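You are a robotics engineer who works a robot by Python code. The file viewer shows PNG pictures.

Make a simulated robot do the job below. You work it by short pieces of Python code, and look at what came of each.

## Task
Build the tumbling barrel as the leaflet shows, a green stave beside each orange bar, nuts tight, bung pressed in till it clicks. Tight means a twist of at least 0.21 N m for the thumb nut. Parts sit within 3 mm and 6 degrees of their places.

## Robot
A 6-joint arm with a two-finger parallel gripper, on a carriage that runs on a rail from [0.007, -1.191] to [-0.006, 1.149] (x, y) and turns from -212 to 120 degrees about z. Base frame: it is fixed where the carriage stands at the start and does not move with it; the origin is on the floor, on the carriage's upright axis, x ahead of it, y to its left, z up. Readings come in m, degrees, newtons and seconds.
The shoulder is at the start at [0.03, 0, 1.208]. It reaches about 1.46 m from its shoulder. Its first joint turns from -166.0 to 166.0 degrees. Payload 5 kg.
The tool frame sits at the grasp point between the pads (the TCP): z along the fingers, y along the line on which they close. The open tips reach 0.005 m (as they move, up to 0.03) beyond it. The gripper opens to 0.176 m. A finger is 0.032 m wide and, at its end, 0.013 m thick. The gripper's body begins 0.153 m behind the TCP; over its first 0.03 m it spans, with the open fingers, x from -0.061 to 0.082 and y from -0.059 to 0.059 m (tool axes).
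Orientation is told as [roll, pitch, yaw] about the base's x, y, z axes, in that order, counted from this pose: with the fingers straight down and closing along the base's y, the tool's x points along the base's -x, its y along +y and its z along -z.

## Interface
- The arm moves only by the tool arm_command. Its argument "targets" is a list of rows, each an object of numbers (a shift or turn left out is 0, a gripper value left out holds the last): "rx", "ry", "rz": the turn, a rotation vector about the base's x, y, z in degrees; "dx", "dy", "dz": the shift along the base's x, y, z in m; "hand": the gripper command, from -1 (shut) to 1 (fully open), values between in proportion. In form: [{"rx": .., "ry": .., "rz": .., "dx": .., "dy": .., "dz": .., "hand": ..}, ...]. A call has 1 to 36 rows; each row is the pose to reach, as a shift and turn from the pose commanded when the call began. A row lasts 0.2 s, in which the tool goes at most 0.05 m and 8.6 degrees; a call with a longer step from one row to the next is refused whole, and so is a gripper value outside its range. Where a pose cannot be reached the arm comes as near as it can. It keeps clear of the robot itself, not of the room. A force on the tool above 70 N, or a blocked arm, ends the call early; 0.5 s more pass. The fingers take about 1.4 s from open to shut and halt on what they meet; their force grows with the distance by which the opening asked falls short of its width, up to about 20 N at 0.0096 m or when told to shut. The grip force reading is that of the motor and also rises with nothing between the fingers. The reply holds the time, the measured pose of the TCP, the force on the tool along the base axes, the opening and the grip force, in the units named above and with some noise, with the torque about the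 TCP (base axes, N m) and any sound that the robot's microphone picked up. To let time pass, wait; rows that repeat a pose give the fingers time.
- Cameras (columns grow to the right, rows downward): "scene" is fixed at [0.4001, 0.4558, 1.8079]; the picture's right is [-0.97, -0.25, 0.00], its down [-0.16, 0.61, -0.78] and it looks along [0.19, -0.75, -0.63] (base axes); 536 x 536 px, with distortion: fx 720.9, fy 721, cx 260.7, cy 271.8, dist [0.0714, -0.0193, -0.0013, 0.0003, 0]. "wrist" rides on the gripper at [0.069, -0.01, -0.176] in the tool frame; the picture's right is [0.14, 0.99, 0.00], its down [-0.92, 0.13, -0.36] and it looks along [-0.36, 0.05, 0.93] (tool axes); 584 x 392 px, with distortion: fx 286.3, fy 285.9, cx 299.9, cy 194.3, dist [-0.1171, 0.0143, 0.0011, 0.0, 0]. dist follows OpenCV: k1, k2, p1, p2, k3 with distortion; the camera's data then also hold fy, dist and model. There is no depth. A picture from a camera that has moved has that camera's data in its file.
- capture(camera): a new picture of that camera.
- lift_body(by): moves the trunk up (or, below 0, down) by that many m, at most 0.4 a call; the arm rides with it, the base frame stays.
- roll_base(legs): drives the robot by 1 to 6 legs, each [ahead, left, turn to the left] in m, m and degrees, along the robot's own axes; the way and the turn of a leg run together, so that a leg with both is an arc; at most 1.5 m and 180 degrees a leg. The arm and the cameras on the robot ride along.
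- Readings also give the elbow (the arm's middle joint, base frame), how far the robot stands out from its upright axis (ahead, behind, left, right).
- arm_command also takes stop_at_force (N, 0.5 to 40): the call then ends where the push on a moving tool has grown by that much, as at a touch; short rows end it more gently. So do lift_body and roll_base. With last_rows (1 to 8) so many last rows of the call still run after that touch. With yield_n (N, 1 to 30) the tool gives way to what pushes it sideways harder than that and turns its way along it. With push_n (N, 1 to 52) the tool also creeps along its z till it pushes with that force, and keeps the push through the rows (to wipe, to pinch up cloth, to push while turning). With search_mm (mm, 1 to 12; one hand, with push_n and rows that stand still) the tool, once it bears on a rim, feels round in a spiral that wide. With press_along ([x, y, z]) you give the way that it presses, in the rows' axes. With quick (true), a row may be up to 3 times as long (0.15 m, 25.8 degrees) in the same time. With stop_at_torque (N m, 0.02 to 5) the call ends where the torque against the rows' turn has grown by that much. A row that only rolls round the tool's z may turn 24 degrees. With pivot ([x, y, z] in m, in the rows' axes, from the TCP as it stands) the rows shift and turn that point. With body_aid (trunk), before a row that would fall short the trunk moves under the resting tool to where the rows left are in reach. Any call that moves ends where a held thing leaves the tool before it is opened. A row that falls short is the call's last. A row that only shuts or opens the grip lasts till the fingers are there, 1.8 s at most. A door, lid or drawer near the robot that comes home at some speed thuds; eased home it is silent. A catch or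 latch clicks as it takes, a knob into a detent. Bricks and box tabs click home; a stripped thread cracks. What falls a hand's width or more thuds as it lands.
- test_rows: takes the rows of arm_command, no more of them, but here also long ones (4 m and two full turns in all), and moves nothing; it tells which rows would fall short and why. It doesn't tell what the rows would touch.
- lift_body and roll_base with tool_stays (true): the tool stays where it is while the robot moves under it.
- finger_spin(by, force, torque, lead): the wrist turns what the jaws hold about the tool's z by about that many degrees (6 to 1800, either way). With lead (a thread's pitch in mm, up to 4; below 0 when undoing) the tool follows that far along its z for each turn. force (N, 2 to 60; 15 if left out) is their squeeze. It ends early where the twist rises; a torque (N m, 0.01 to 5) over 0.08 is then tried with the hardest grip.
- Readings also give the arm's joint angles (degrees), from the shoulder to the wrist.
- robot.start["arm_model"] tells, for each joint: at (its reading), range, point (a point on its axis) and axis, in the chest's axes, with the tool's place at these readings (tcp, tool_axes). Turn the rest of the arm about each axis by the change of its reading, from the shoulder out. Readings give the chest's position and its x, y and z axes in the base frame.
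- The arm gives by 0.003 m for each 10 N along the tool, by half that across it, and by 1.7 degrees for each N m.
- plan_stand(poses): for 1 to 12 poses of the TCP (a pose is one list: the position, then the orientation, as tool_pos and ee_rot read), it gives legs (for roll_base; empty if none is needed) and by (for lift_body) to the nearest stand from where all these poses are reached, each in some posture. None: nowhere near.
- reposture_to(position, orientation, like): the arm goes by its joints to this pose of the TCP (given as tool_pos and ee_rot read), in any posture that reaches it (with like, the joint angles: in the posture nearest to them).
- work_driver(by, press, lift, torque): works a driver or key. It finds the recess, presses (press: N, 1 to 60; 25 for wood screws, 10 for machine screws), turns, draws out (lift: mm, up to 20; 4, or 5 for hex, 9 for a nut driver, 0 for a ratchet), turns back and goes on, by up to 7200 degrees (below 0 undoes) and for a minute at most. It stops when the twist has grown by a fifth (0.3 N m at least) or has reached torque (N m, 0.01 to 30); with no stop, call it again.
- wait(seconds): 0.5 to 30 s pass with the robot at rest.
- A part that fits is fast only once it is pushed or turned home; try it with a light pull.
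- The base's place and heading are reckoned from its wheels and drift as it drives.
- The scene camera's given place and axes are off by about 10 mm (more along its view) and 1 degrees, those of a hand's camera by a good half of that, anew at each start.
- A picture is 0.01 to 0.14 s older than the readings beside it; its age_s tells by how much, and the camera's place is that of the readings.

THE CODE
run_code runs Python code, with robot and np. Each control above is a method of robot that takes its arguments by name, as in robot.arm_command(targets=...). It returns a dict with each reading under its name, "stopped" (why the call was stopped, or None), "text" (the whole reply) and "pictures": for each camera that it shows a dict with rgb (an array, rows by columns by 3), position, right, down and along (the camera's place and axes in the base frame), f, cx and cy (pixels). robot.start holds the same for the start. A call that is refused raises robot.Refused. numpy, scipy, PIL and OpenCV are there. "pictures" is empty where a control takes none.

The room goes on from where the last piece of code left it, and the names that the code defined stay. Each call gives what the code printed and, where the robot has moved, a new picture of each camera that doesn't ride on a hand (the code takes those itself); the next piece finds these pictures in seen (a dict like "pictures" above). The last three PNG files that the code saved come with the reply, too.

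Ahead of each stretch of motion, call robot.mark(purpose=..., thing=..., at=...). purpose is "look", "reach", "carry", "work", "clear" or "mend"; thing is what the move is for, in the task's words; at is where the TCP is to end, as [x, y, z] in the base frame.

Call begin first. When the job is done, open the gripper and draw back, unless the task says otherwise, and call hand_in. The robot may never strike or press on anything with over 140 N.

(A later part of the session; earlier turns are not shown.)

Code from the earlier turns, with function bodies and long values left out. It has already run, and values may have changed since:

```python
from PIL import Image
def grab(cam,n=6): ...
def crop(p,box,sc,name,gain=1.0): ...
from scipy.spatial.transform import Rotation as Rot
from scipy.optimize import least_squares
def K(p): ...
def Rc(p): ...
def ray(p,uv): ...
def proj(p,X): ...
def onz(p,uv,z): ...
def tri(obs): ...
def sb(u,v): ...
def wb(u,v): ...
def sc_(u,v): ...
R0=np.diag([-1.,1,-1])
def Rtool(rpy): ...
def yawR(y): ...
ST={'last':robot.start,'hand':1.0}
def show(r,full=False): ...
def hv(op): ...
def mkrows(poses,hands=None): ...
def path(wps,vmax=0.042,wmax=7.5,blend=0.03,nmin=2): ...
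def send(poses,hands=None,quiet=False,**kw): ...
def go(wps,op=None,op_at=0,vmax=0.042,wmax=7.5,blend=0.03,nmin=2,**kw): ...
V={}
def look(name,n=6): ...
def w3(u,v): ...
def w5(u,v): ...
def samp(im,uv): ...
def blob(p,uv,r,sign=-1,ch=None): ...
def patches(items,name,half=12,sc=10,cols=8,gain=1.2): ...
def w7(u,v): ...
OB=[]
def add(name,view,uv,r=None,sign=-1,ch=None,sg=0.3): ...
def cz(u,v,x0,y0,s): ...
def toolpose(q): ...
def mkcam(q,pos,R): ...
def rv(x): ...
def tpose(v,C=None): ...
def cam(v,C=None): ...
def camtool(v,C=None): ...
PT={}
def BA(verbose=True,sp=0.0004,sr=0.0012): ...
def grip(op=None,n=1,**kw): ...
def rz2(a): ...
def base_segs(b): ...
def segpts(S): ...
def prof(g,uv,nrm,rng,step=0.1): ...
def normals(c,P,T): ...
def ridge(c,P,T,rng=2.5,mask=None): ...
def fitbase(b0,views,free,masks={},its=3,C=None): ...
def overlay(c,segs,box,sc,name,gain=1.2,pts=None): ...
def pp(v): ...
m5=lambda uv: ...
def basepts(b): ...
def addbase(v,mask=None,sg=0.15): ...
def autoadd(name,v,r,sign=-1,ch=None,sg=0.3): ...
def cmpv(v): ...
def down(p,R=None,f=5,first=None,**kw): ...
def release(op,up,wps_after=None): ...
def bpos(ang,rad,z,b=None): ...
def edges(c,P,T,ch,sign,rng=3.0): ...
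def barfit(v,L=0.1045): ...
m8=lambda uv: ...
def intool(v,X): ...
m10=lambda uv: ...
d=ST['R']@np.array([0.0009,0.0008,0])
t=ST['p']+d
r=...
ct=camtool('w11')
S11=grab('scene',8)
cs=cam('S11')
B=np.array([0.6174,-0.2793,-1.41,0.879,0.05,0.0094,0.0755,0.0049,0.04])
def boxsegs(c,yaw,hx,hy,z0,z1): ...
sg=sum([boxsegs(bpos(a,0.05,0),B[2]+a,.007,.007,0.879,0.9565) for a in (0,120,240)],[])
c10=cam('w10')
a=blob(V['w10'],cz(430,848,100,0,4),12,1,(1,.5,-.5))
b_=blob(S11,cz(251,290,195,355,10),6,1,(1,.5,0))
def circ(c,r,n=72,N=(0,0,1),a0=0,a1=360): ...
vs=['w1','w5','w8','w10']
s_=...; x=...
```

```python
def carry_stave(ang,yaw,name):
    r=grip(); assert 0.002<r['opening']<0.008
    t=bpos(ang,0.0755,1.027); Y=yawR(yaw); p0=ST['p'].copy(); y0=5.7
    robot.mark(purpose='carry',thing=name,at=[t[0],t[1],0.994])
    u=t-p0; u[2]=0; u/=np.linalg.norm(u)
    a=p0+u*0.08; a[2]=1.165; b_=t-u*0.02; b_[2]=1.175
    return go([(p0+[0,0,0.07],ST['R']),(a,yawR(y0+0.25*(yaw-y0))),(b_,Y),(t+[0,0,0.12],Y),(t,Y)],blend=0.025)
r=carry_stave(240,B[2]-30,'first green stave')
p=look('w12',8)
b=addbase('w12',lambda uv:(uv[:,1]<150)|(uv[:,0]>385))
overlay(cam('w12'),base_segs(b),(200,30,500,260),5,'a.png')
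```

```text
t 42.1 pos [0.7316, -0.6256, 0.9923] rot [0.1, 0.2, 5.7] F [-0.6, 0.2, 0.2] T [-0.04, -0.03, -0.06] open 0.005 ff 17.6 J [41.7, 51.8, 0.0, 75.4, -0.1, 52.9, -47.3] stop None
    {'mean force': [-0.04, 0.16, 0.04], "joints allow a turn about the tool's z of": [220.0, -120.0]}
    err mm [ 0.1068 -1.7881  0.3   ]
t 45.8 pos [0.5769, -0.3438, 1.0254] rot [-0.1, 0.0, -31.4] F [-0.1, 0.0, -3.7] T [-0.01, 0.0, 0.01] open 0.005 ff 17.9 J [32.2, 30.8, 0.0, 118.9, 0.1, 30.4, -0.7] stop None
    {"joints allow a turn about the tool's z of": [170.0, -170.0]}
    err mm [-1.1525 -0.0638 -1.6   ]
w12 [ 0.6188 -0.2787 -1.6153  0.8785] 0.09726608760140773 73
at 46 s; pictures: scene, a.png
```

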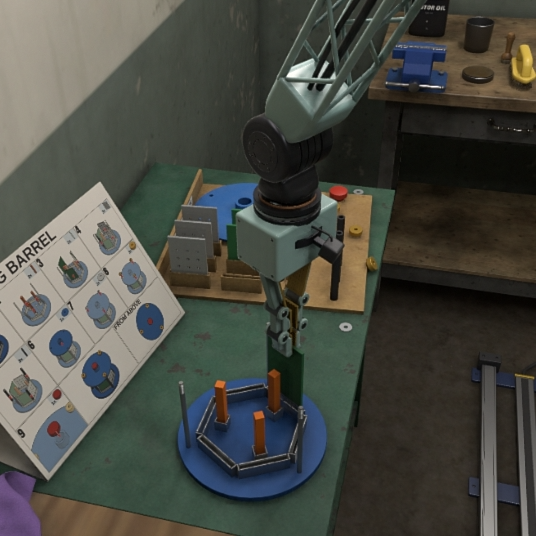

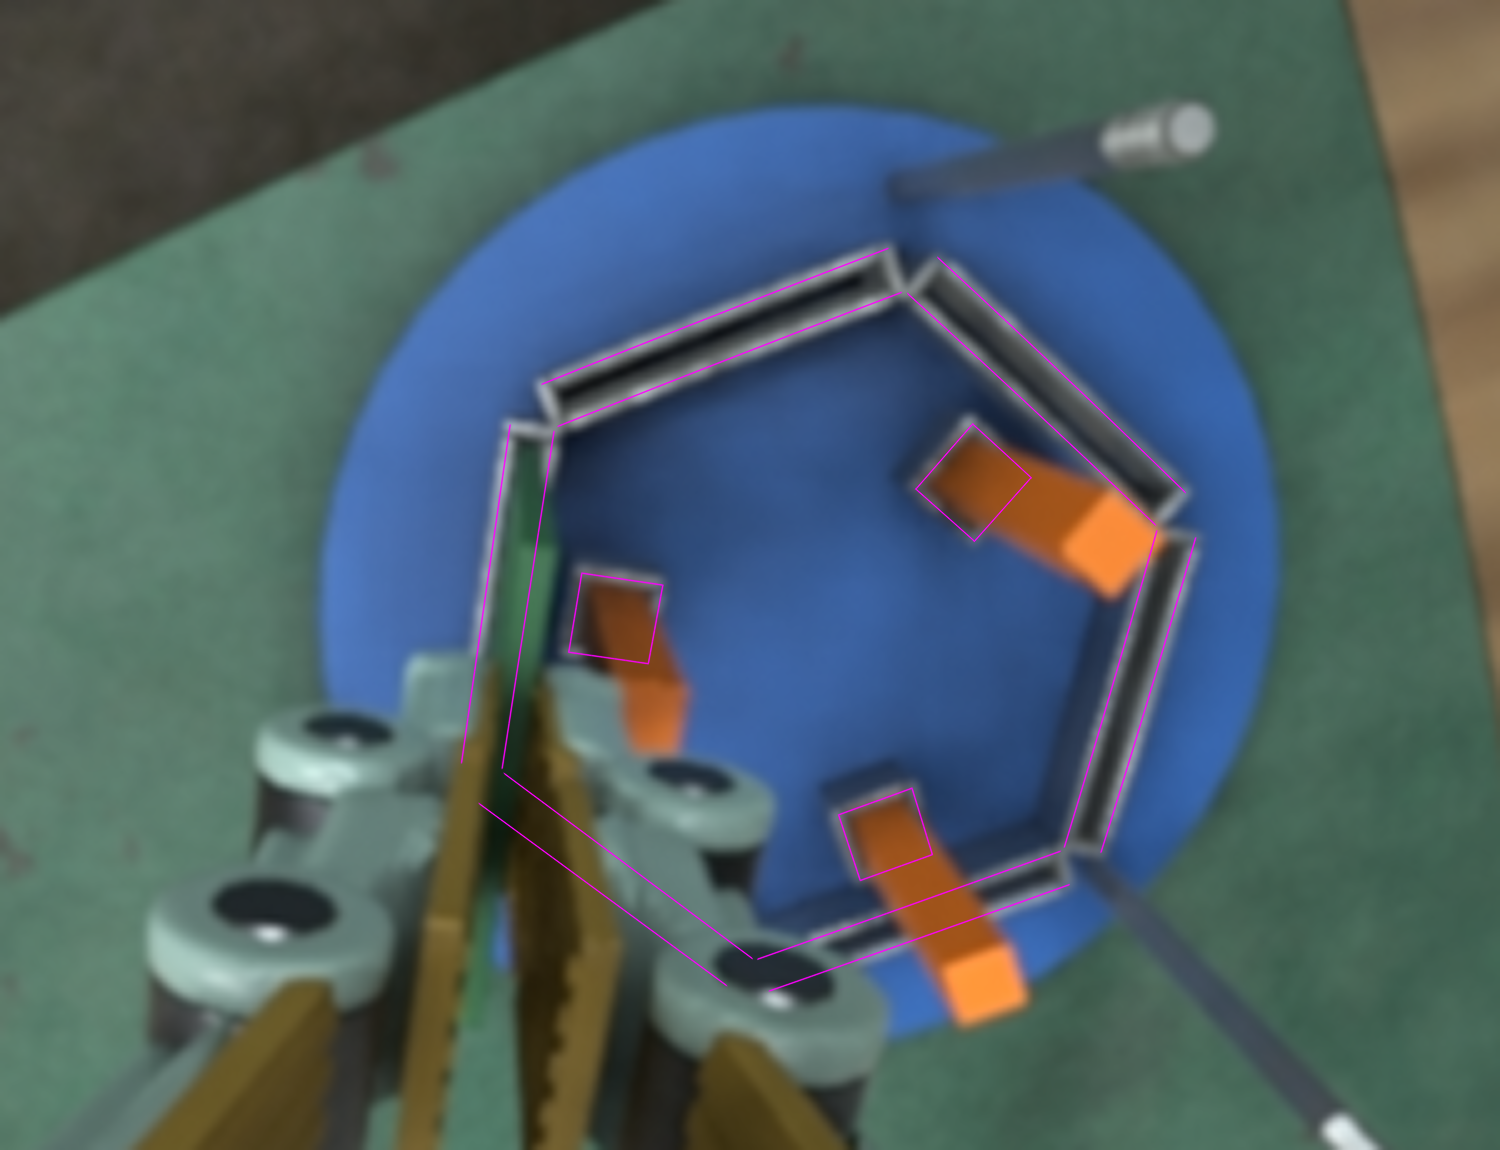

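```python
def stavesegs(x,y,ztop=0.015,tilt=0):
    R=rv([0,np.radians(tilt),0]); o=np.array([x,y,ztop]); f=lambda a,b,c:o+R@[a,b,c]
    h=0.037;t=0.0025
    return [(f(h,-t,0),f(h,t,0)),(f(h,-t,.12),f(h,t,.12)),(f(h,-t,0),f(h,-t,.12)),(f(h,t,0),f(h,t,.12)),(f(h,t,0),f(-h,t,0)),(f(h,-t,0),f(-h,-t,0)),(f(-h,-t,0),f(-h,t,0))]
def slotview(v,b,ang,x=0,y=0,ztop=0.015,gain=1.8):
    ct=camtool(v); tp,tR=tpose(v)
    sg=[(tR.T@(s[0]-tp),tR.T@(s[1]-tp)) for s in base_segs(b)[12+2*(ang//60):14+2*(ang//60)]]
    print('slot in tool',intool(v,bpos(ang,0.0755,b[3],b)),'yaw err',(b[2]+ang-np.degrees(np.arctan2(tR[1,1],tR[0,1]))+90)%180-90)
    overlay(ct,stavesegs(x,y,ztop),(280,100,330,250),10,'a.png',gain); overlay(ct,[],(280,100,330,250),10,'b.png',gain); overlay(ct,sg,(280,100,330,250),10,'c.png',gain)
    im=np.hstack([np.array(Image.open(n)) for n in ('a.png','b.png','c.png')]); import os; os.remove('b.png'); os.remove('c.png'); Image.fromarray(im).save('a.png')
slotview('w12',b,240,-0.001,0)
S=grab('scene',8); V['S12']=S
```

```text
slot in tool [-0.0015  0.0007  0.1478] yaw err 0.04550281753233776
at 46 s; pictures: a.png
```

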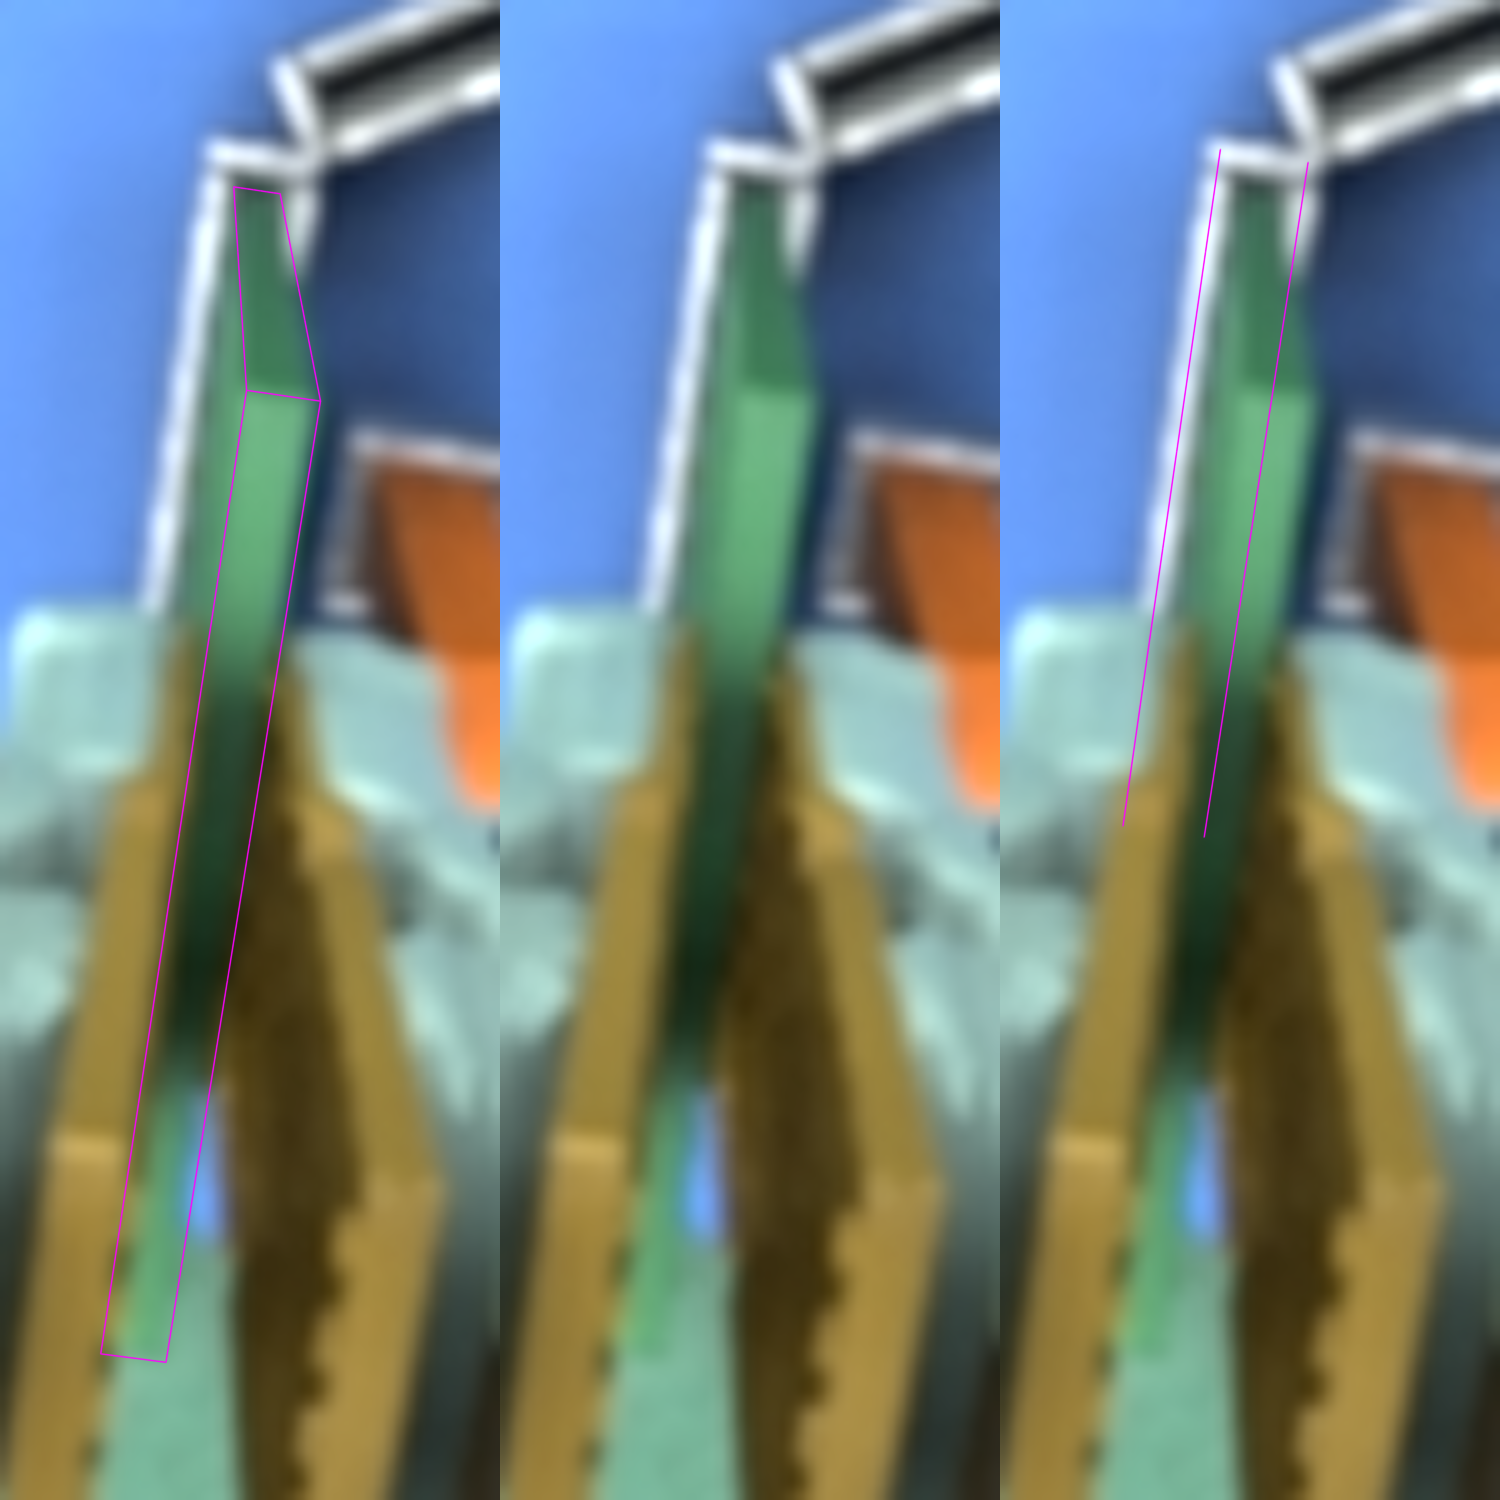

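```python
def put_stave(dx,dy,name):
    d=ST['R']@np.array([dx,dy,0]); t=ST['p']+d; t[2]=0.990
    r=down(t,f=6); 
    if r['tool_pos'][2]>0.998: print('NOT SEATED'); return False
    robot.mark(purpose='clear',thing=name,at=[t[0],t[1],1.07]); release(0.016,0); return True
def reach_stave(g,name):
    g=np.r_[g[:2],0.992]; Y=yawR(5.7); p0=ST['p'].copy(); y0=Rot.from_matrix(ST['R']@R0).as_euler('xyz',degrees=True)[2]
    robot.mark(purpose='reach',thing=name,at=g.tolist())
    u=g-p0; u[2]=0; u/=np.linalg.norm(u); a=p0+u*0.04; a[2]=1.085
    return go([([p0[0],p0[1],1.06],ST['R']),(a,yawR(y0+0.1*(5.7-y0))),(g-u*0.02+[0,0,0.07],Y),(g+[0,0,0.04],Y),(g,Y)],blend=0.02,op=0.026,op_at=0.4)
if put_stave(-0.0005,0.0009,'first green stave'):
    r=reach_stave((PT['g2n']+PT['g2f'])/2,'second green stave')
    p=look('w13',6); crop(p,(0,0,584,392),3,'a.png',1.1)
```

```text
t 48.0 pos [0.5799, -0.3436, 0.9955] rot [-0.1, 0.3, -31.5] F [-1.8, -0.1, -3.8] T [0.05, 0.11, -0.03] open 0.005 ff 17.9 J [32.0, 33.4, 0.0, 119.5, 0.1, 27.4, -0.6] stop stopped in row 8: the force on the tool changed by as much as was asked; the commanded pose now lies on the row's line, as far along as the tool got
    {"joints allow a turn about the tool's z of": [170.0, -170.0], 'stopped in row 8': "the force on the tool changed by as much as was asked; the commanded pose now lies on the row's line, as far along as the tool got"}
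    err mm [0. 0. 0.]
t 51.9 pos [0.736, -0.6796, 0.9912] rot [0.1, 0.1, 5.4] F [0.4, 0.2, 0.9] T [0.02, 0.02, -0.01] open 0.0257 ff 0.1 J [43.9, 55.4, 0.0, 67.2, -0.1, 57.5, -49.3] stop None
    {"joints allow a turn about the tool's z of": [220.0, -120.0]}
    err mm [-0.9402 -1.4157 -0.8   ]
at 52 s; pictures: scene, a.png
```

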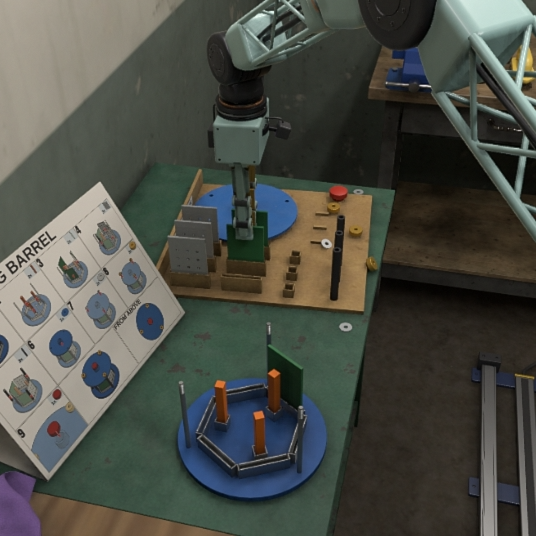

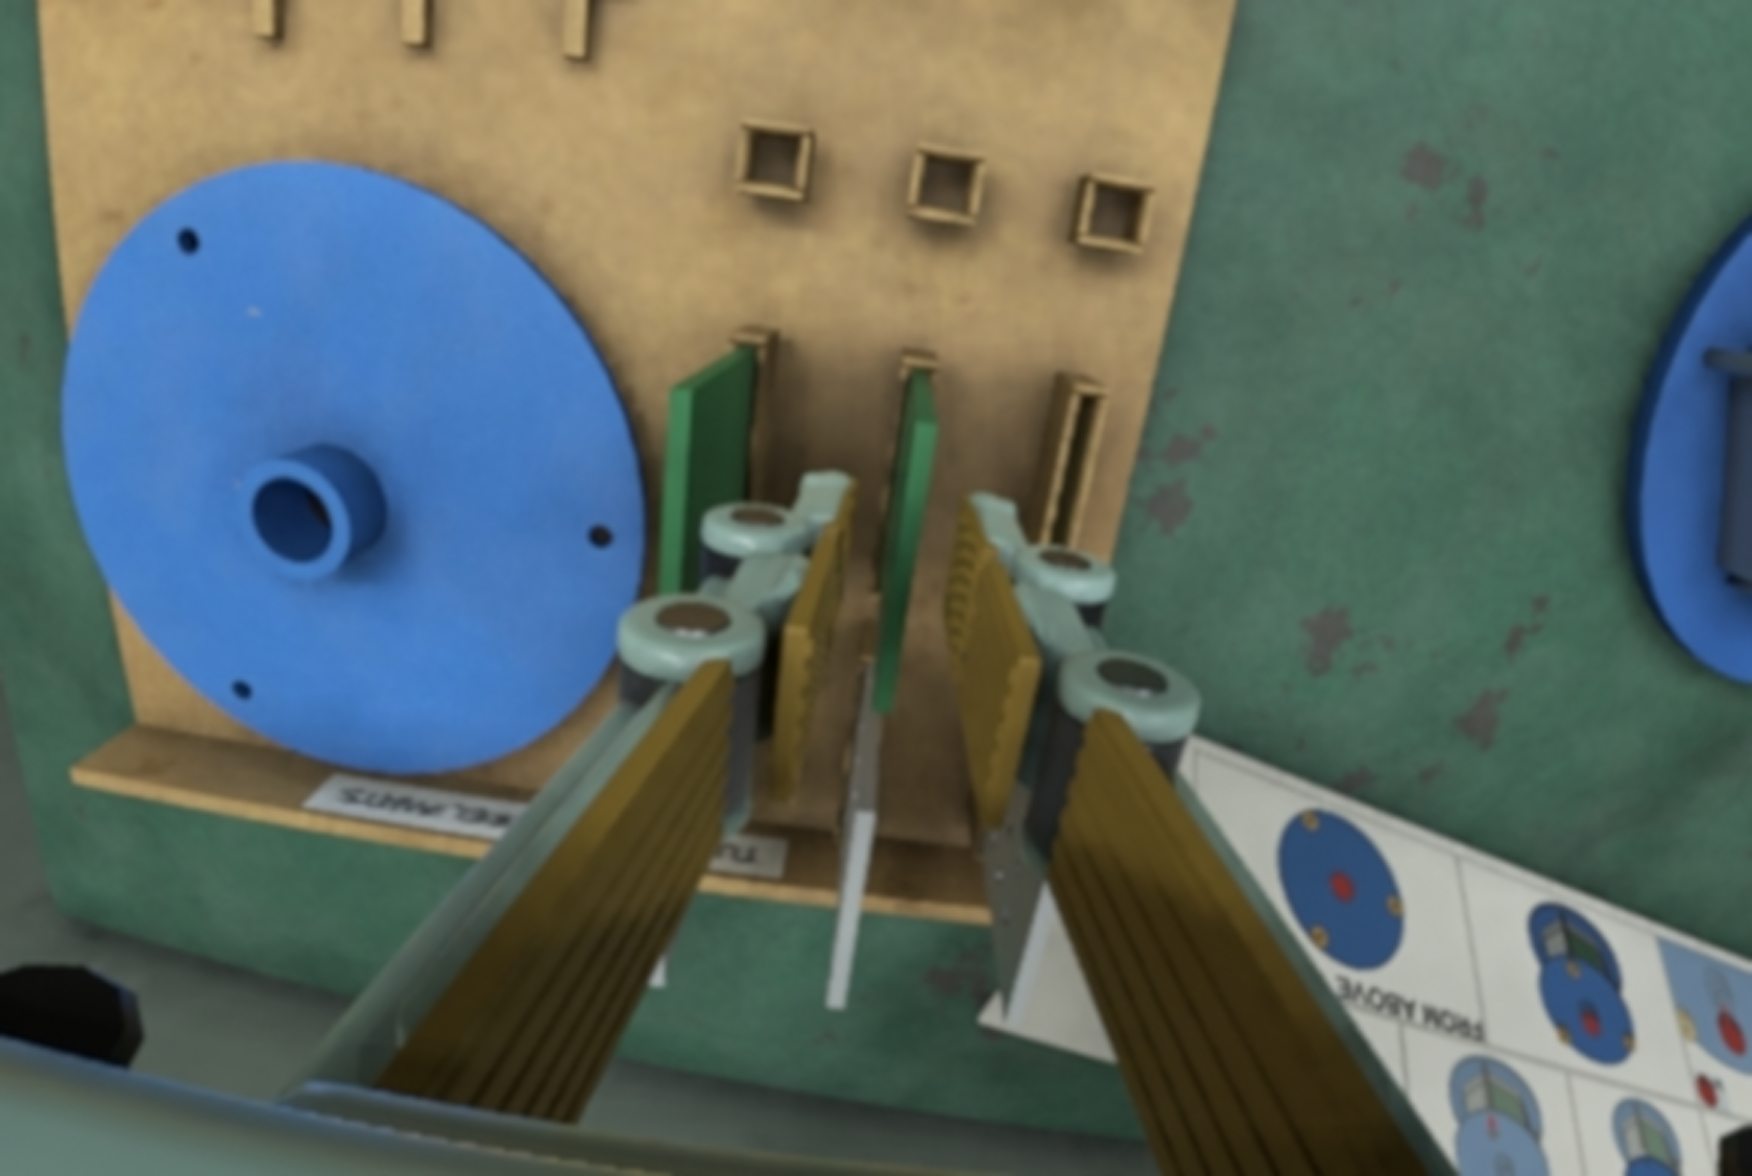

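```python
r=carry_stave(120,B[2]+30,'second green stave')
p=look('w14',8)
b=addbase('w14',lambda uv:(uv[:,1]<150)|(uv[:,0]<215))
slotview('w14',b,120,-0.001,0)
overlay(cam('w14'),base_segs(b),(100,30,400,260),4,'d.png')
```

```text
t 52.6 pos [0.7364, -0.6799, 0.9908] rot [0.0, 0.1, 5.4] F [-0.4, -0.4, -0.2] T [0.0, 0.05, 0.01] open 0.0047 ff 17.7 J [43.9, 55.4, 0.0, 67.3, -0.1, 57.4, -49.3] stop None
    {'mean force': [0.58, -0.05, 0.31], "joints allow a turn about the tool's z of": [220.0, -120.0]}
    err mm [-0.5402 -1.7157 -1.2   ]
t 57.0 pos [0.5825, -0.2137, 1.0252] rot [0.3, 0.1, 28.7] F [0.7, -0.6, -3.9] T [0.0, 0.04, 0.01] open 0.0047 ff 18.0 J [21.1, 28.1, 0.0, 125.7, 0.1, 26.4, -49.8] stop None
    {"joints allow a turn about the tool's z of": [220.0, -120.0]}
    err mm [ 1.2297 -0.694  -1.8   ]
w14 [ 0.6189 -0.2805 -1.5996  0.8794] 0.10276786466219827 71
slot in tool [-0.0004 -0.0014  0.1456] yaw err -0.12047061119163516
at 57 s; pictures: scene, a.png, d.png
```

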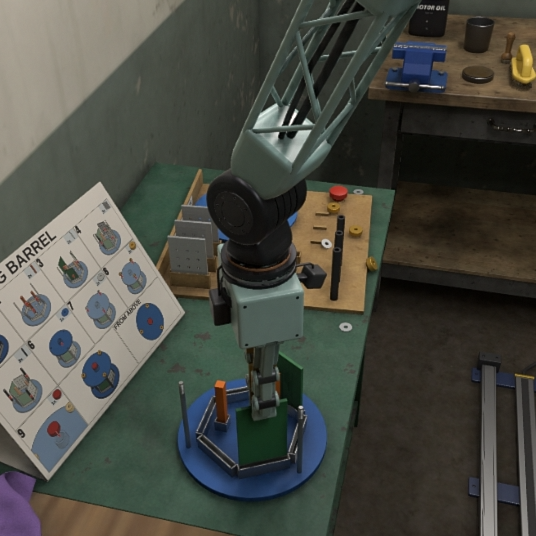

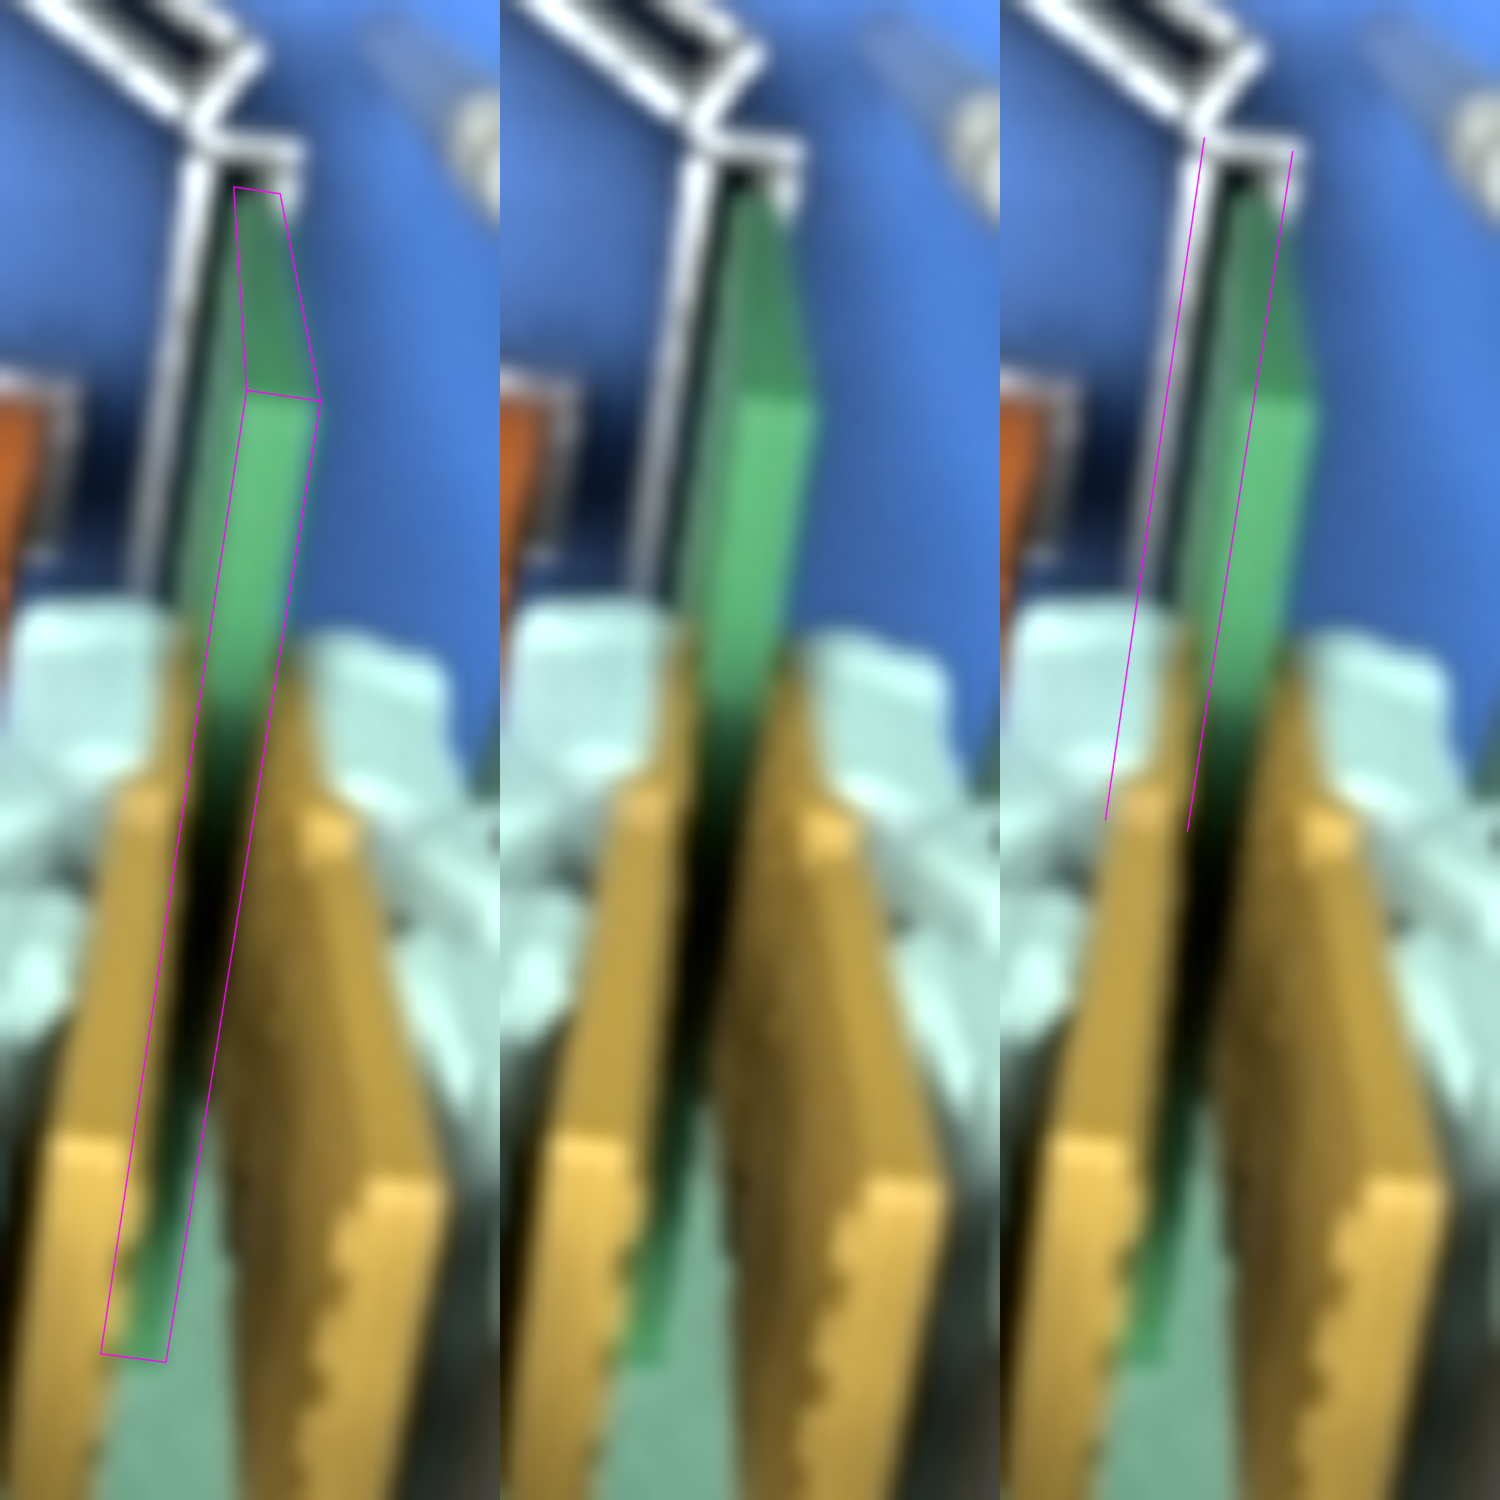

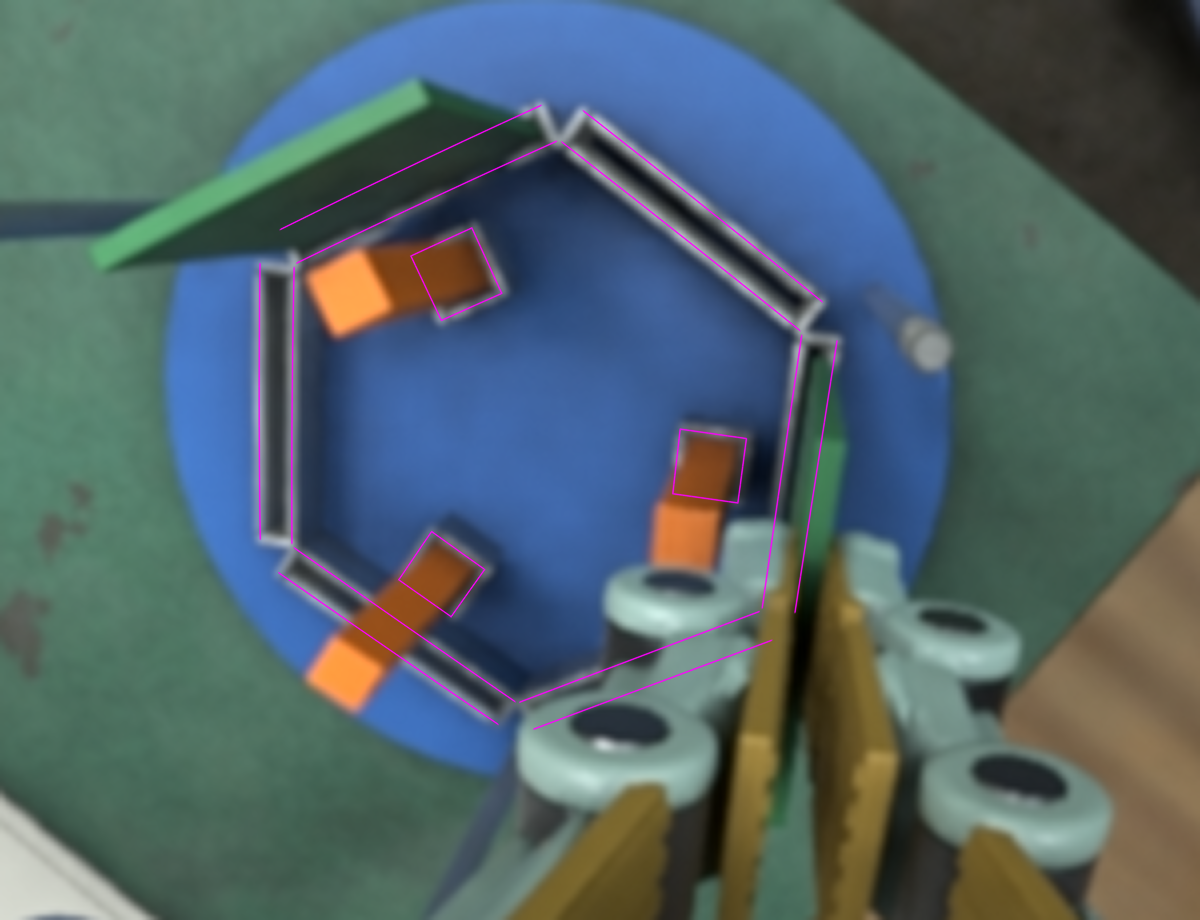

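```python
def stave_ok(v):
    p=look(v,4); crop(p,(200,80,420,280),4,'e.png',1.3)
if put_stave(0.0013,-0.0012,'second green stave'):
    r=reach_stave((PT['g3n']+PT['g3f'])/2,'third green stave')
    stave_ok('w15'); assert np.linalg.norm(r['force'])<2.5
    r=carry_stave(0,B[2]+90,'third green stave')
    p=look('w16',8)
    b=addbase('w16',lambda uv:(uv[:,1]<150)|(uv[:,0]>385))
    slotview('w16',b,0,-0.001,0)
    overlay(cam('w16'),base_segs(b),(200,30,500,260),4,'d.png')
```

```text
t 59.3 pos [0.5812, -0.2145, 0.9924] rot [0.2, -0.2, 28.7] F [0.5, -0.4, -3.8] T [0.01, -0.08, -0.01] open 0.0047 ff 17.8 J [21.4, 30.8, 0.0, 126.8, 0.6, 22.4, -50.6] stop stopped in row 8: the force on the tool changed by as much as was asked; the commanded pose now lies on the row's line, as far along as the tool got
    {"joints allow a turn about the tool's z of": [220.0, -120.0], 'stopped in row 8': "the force on the tool changed by as much as was asked; the commanded pose now lies on the row's line, as far along as the tool got"}
    err mm [0. 0. 0.]
t 64.1 pos [0.7434, -0.7337, 0.9914] rot [0.4, 0.0, 5.8] F [0.3, 0.8, -0.7] T [-0.02, -0.01, -0.01] open 0.026 ff 0.0 J [45.9, 59.8, 0.0, 57.1, 0.1, 63.4, -51.7] stop None
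    {"joints allow a turn about the tool's z of": [220.0, -120.0]}
    err mm [ 0.8648 -0.9598 -0.6   ]
t 64.8 pos [0.7434, -0.734, 0.9917] rot [0.4, 0.0, 5.8] F [0.4, 0.0, -0.3] T [0.0, 0.02, -0.03] open 0.0048 ff 17.9 J [45.9, 59.7, 0.0, 57.1, 0.1, 63.3, -51.7] stop None
    {'mean force': [-0.11, -0.51, -0.04], "joints allow a turn about the tool's z of": [220.0, -120.0]}
    err mm [ 0.8648 -1.2598 -0.3   ]
t 69.1 pos [0.6928, -0.2796, 1.0274] rot [0.1, -0.2, 88.3] F [-0.1, -0.7, -3.1] T [-0.03, 0.01, 0.03] open 0.0048 ff 17.3 J [23.0, 34.9, 0.0, 109.3, 0.2, 36.0, -111.5] stop None
    {"joints allow a turn about the tool's z of": [280.0, -60.0]}
    err mm [-0.0771  1.5578  0.4   ]
w16 [ 0.6179 -0.2802 -1.6476  0.8789] 0.09775084176398502 68
slot in tool [ 0.0017 -0.0004  0.1486] yaw err 0.1615701976661228
at 69 s; pictures: scene, e.png, a.png, d.png
```

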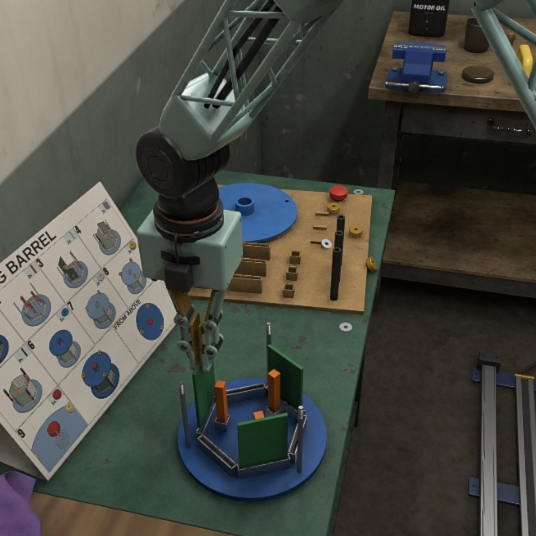

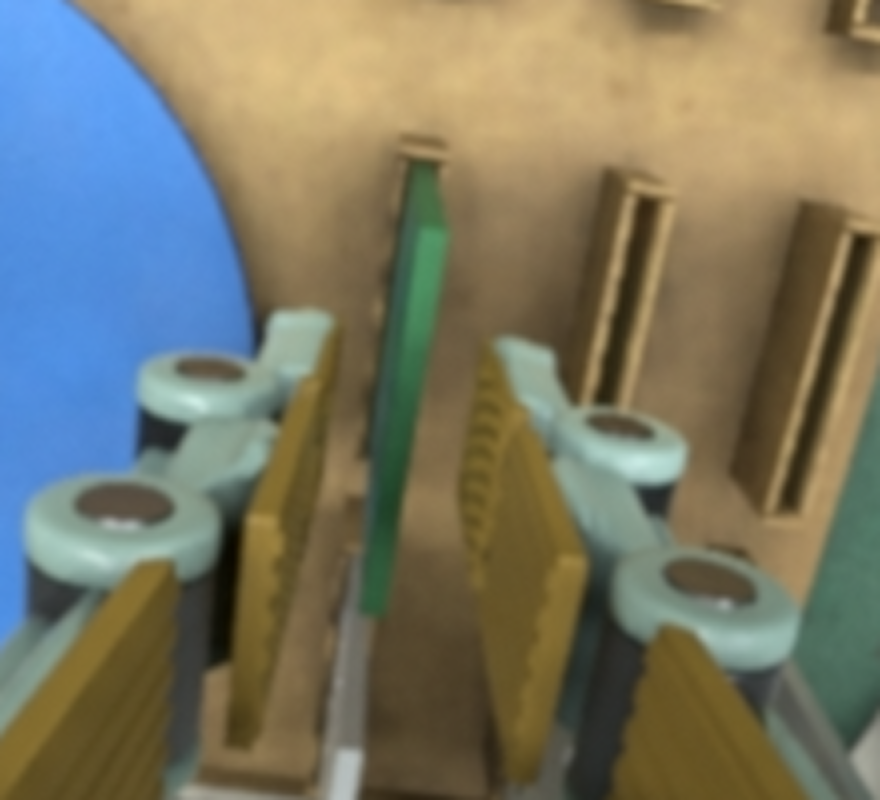

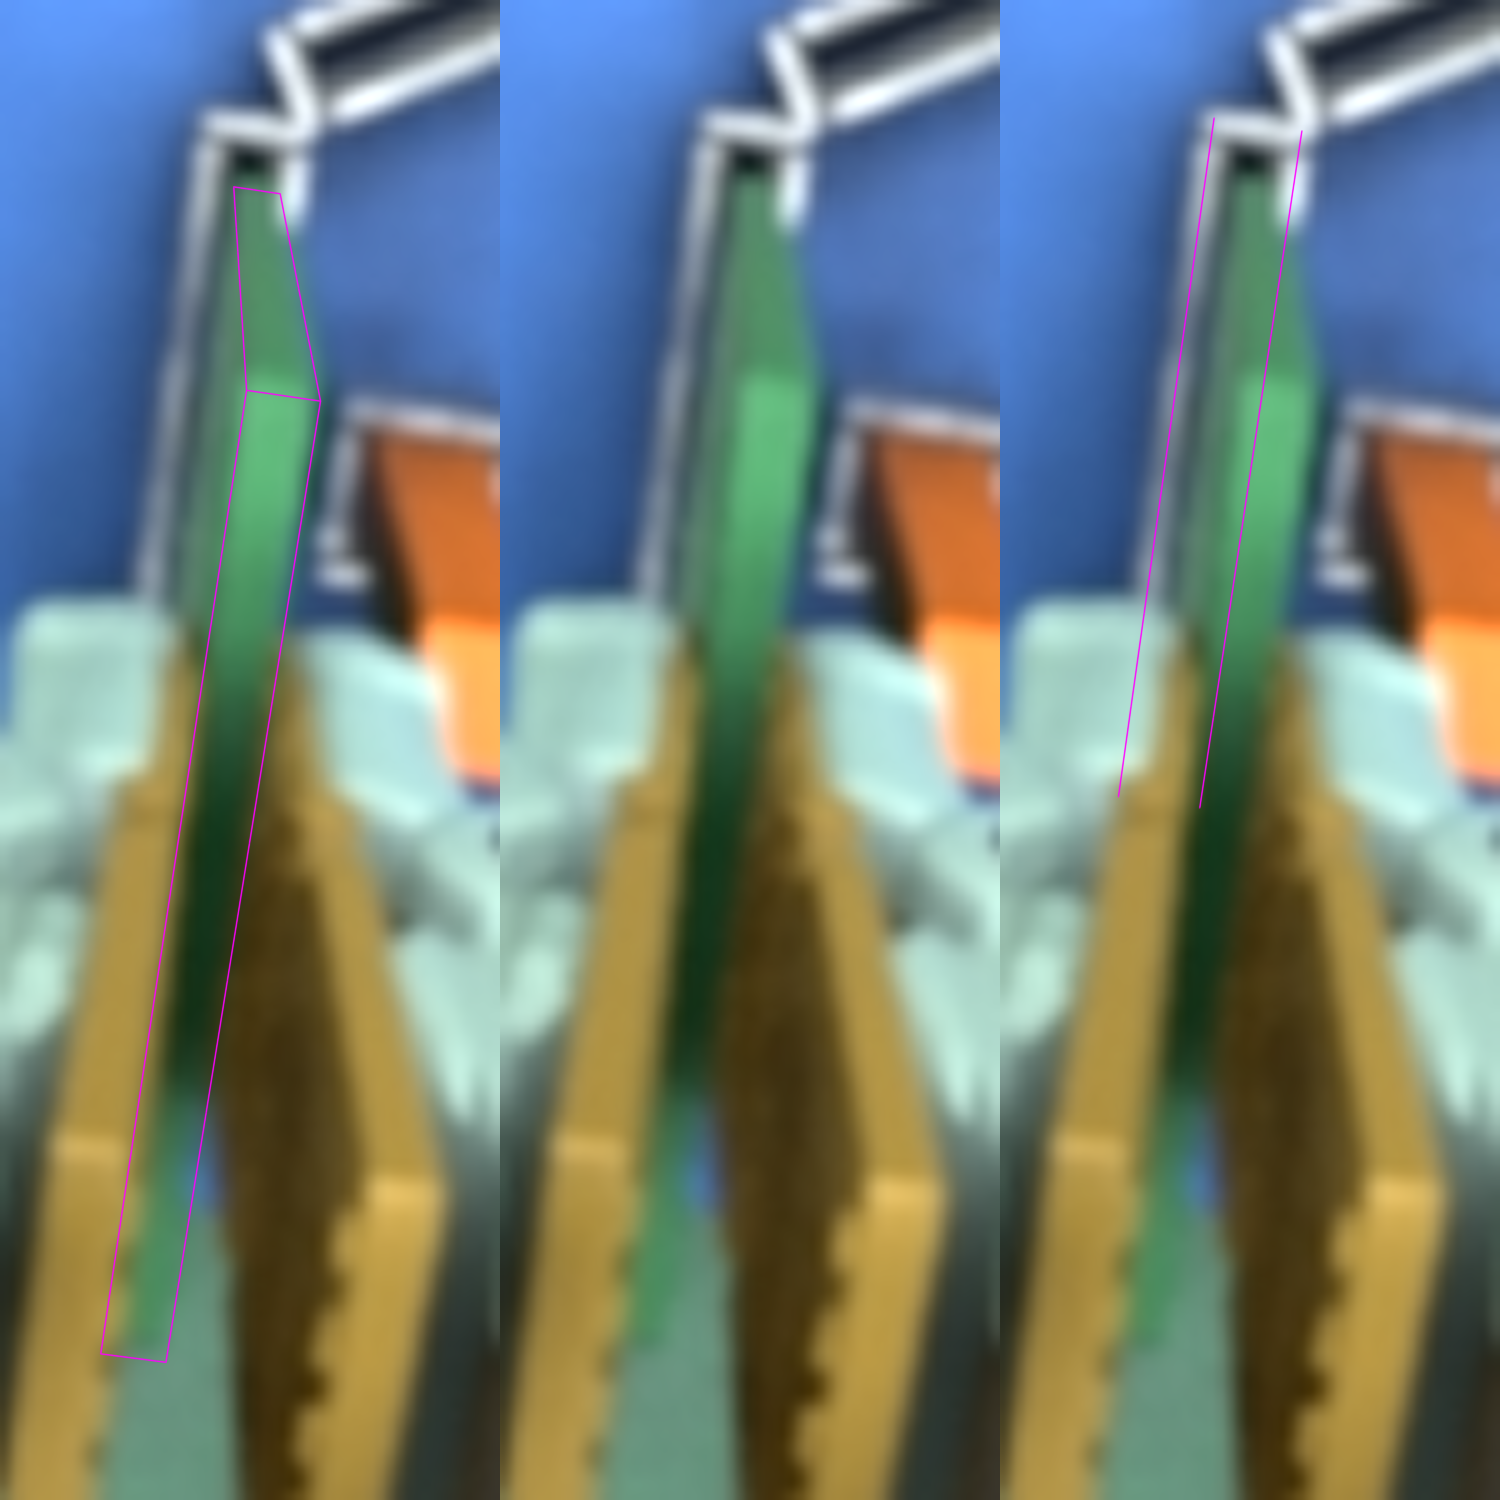

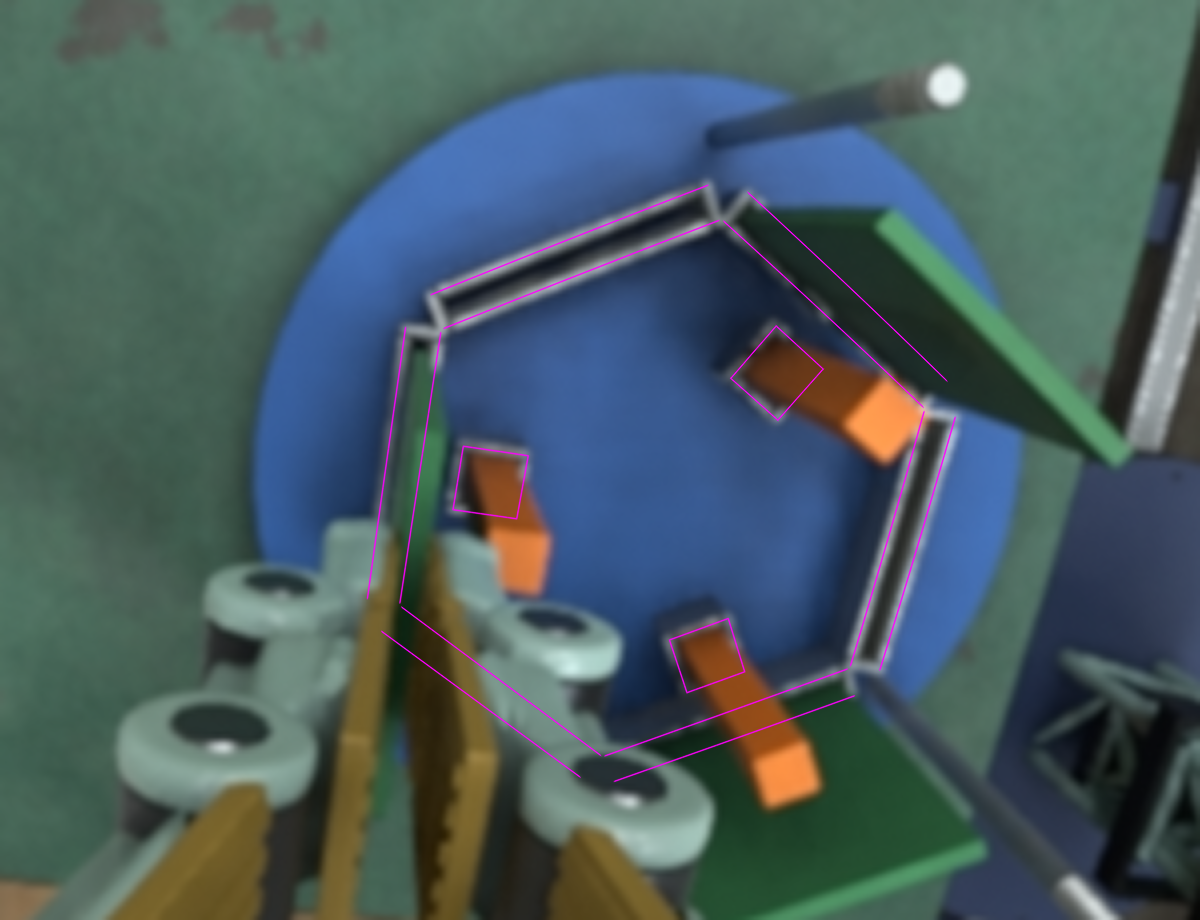

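```python
cs=cam('S0'); a,b_=onz(cs,[(184.5,313),(47.5,480)],0.847); n=np.cross(b_-a,PT['dot']-a); n/=np.linalg.norm(n)
d=ray(cs,[(99.6,181.2)])[0]; top=cs['position']+d*((a-cs['position'])@n/(d@n)); print('leaflet',a,b_,top)
step=np.array([0.0055,-0.0546,0]); GY=[(PT['y1n']+PT['y1f'])/2+k*step for k in range(3)]
for g in (GY[2],): 
    print(robot.test_rows(targets=mkrows([(np.r_[g[:2],0.992],yawR(5.7)),(np.r_[g[:2],1.1],yawR(5.7)),(np.r_[g[:2]+[-0.03,0.07],1.165],yawR(5.7))]))['text'])
print(robot.test_rows(targets=mkrows([([0.797,-0.885,0.91],yawR(5.7))]))['text'])
ok=put_stave(0.0016,-0.0002,'third green stave'); print(ok)
```

```text
leaflet [ 0.825 -0.541  0.847] [ 0.9018 -0.128   0.847 ] [ 0.9502 -0.5293  1.1361]
every row is in reach
would fall short: row 1 (row 1: the arm is stretched; short by 0.058 m and 7.0 degrees; no clear posture reaches the last pose from here; it does with the tool turned by [-30.0, -3.0, 0.0] degrees about the base axes; with body_aid the robot looks for a place from which the rows are in reach)
t 71.4 pos [0.6927, -0.2833, 0.9949] rot [-0.1, 0.0, 88.3] F [0.1, -0.3, -2.9] T [-0.17, 0.03, -0.06] open 0.0048 ff 17.9 J [23.1, 37.2, 0.0, 110.0, 0.1, 32.9, -111.5] stop stopped in row 8: the force on the tool changed by as much as was asked; the commanded pose now lies on the row's line, as far along as the tool got
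    {"joints allow a turn about the tool's z of": [280.0, -60.0], 'stopped in row 8': "the force on the tool changed by as much as was asked; the commanded pose now lies on the row's line, as far along as the tool got"}
    err mm [0. 0. 0.]
True
at 72 s; pictures: scene
```

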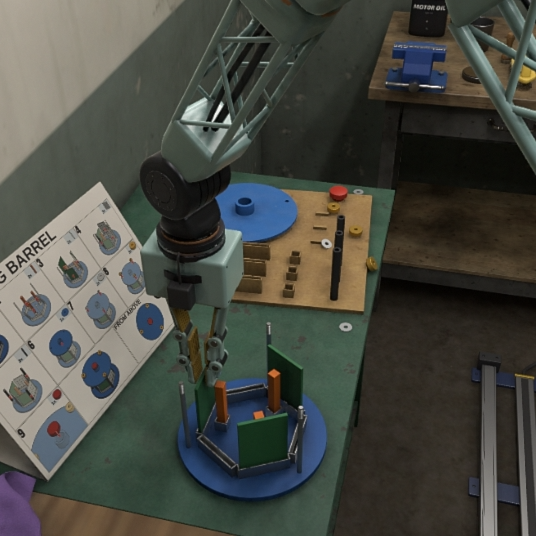

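```python
r=reach_stave(GY[0],'first grey stave')
stave_ok('w17')
add('rod3','w16',cz(946,86,200,30,4),7,1); add('rod2','w14',cz(930,349,100,30,4),sg=.5); add('rod2','w12',cz(1191,129,200,30,5),sg=.4)
for v in ('w11','w13','w15'):
    for n,r_ in (('hole1',6),('hole2',5)): autoadd(n,v,r_)
add('hole3','w13',w3(601,536),6); add('hole3','w0',w5(621,794),4)
add('g2n','w13',w3(926,421),sg=.5);add('g2f','w13',w3(884,711),sg=.5);add('g1n','w11',w3(925,420),sg=.5);add('g1f','w11',w3(884,706),sg=.5);add('g3n','w11',w3(449,355),sg=.5);add('g3f','w11',w3(456,645),sg=.5);add('g2n','w11',w3(682,385),sg=.5);add('g3n','w13',w3(682,388),sg=.5)
for v in ('w11','w13','w15'):
    for n in ('dot',): 
        if v!='w15': add(n,v,w3(1342,885) if v=='w13' else (0,0),8,1,(1,0,-1)) if v=='w13' else None
OB[:]=[o for o in OB if o[1]!='w15']
P=BA(sp=0.001,sr=0.002)
print([ (k,PT[k]) for k in ('rod1','rod2','rod3','hole1','hole2','hole3')]); print(np.mean([PT[f'bp{k}'] for k in range(6)],0), [round(np.degrees(np.arctan2(*(PT[f'bp{k}']-PT[f'bp{k+3}'])[1::-1]))-60*k,2) for k in range(3)])
V['S17']=grab('scene',8); cs=cam('S17')
sg=sum([boxsegs(bpos(a,0.0755,0),B[2]+a,.0025,.037,0.879,0.979) for a in (0,120,240)],[])
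overlay(cs,sg,(175,330,325,480),8,'a.png',1.4); overlay(cam('w16'),sg,(280,50,500,260),5,'d.png',1.4)
```

```text
t 75.9 pos [0.836, -0.6145, 0.9905] rot [0.2, 0.4, 5.6] F [0.3, -0.3, -0.6] T [-0.08, 0.02, -0.03] open 0.026 ff 0.0 J [37.3, 58.9, 0.0, 59.1, 0.0, 62.4, -42.9] stop None
    {"joints allow a turn about the tool's z of": [210.0, -130.0]}
    err mm [ 0.2368 -0.8004 -1.5   ]
cost 42.99575050732193 264
he mm [1.4586 0.6452 0.2049] +- [0.3673 0.3783 1.0996] deg [ 0.1636 -0.2414 -0.2764] +- [0.08   0.0852 0.0814]
sc [  0.0606 -14.6128 -20.6931] [-0.3059 -1.122  -0.0184]
g [ 0.0311  0.0571 -0.2221 -0.163   0.0155] tz {0.045: np.float64(0.032603052192148194), 0.176: np.float64(0.004837589389389157)}
w0 [0.4494 1.0807 0.5893] [-0.0194 -0.0292 -0.0524]
w1 [0.3858 0.3467 1.7854] [-0.1458 -0.0651 -0.0021]
w10 [ 0.4953 -0.2855 -0.5858] [ 0.0507 -0.0159 -0.0713]
w11 [-0.9328 -0.3014  0.1859] [-0.0138 -0.0077  0.0181]
w12 [-0.422  -0.7692  0.4322] [-0.0023 -0.0004  0.0717]
w13 [ 0.848   0.0815 -1.1899] [ 0.0564 -0.0047 -0.0251]
w14 [-0.6369  0.4273 -0.3357] [-0.016   0.0322  0.0563]
w16 [-0.4744  0.6108  0.0182] [0.0302 0.0092 0.1046]
w2 [-0.9589 -0.3169  1.4899] [-0.052   0.0286 -0.0225]
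w3 [ 0.6501  0.0287 -0.7704] [ 0.0166  0.0157 -0.0324]
w5 [ 0.8561 -1.3566 -0.2359] [ 0.0186  0.0205 -0.0455]
w7 [-0.8538  0.1318 -0.5542] [0.1732 0.0919 0.0927]
w8 [-0.7014  0.8078  0.0565] [ 0.0191 -0.0444 -0.0981]
w9 [ 1.4128 -0.4433 -0.2289] [-0.0979 -0.0577  0.0032]
[('bar1', 'w2', [-0.2, 0.9]), ('tip', 'w2', [0.7, -0.1]), ('tip', 'w2', [0.0, 0.9]), ('tip', 'w1', [-0.6, 0.8]), ('tip', 'w1', [0.0, -0.8])]
[('rod1', array([ 0.7091, -0.2303,  1.0056])), ('rod2', array([ 0.5292, -0.2253,  1.0057])), ('rod3', array([ 0.6152, -0.3837,  1.0053])), ('hole1', array([ 0.7127, -0.9449,  0.8707])), ('hole2', array([ 0.8926, -0.9281,  0.8711])), ('hole3', array([ 0.7881, -0.7808,  0.8707]))]
[ 0.6179 -0.2798  0.8808] [np.float64(-1.55), np.float64(-1.53), np.float64(-1.54)]
at 76 s; pictures: scene, e.png, a.png, d.png
```

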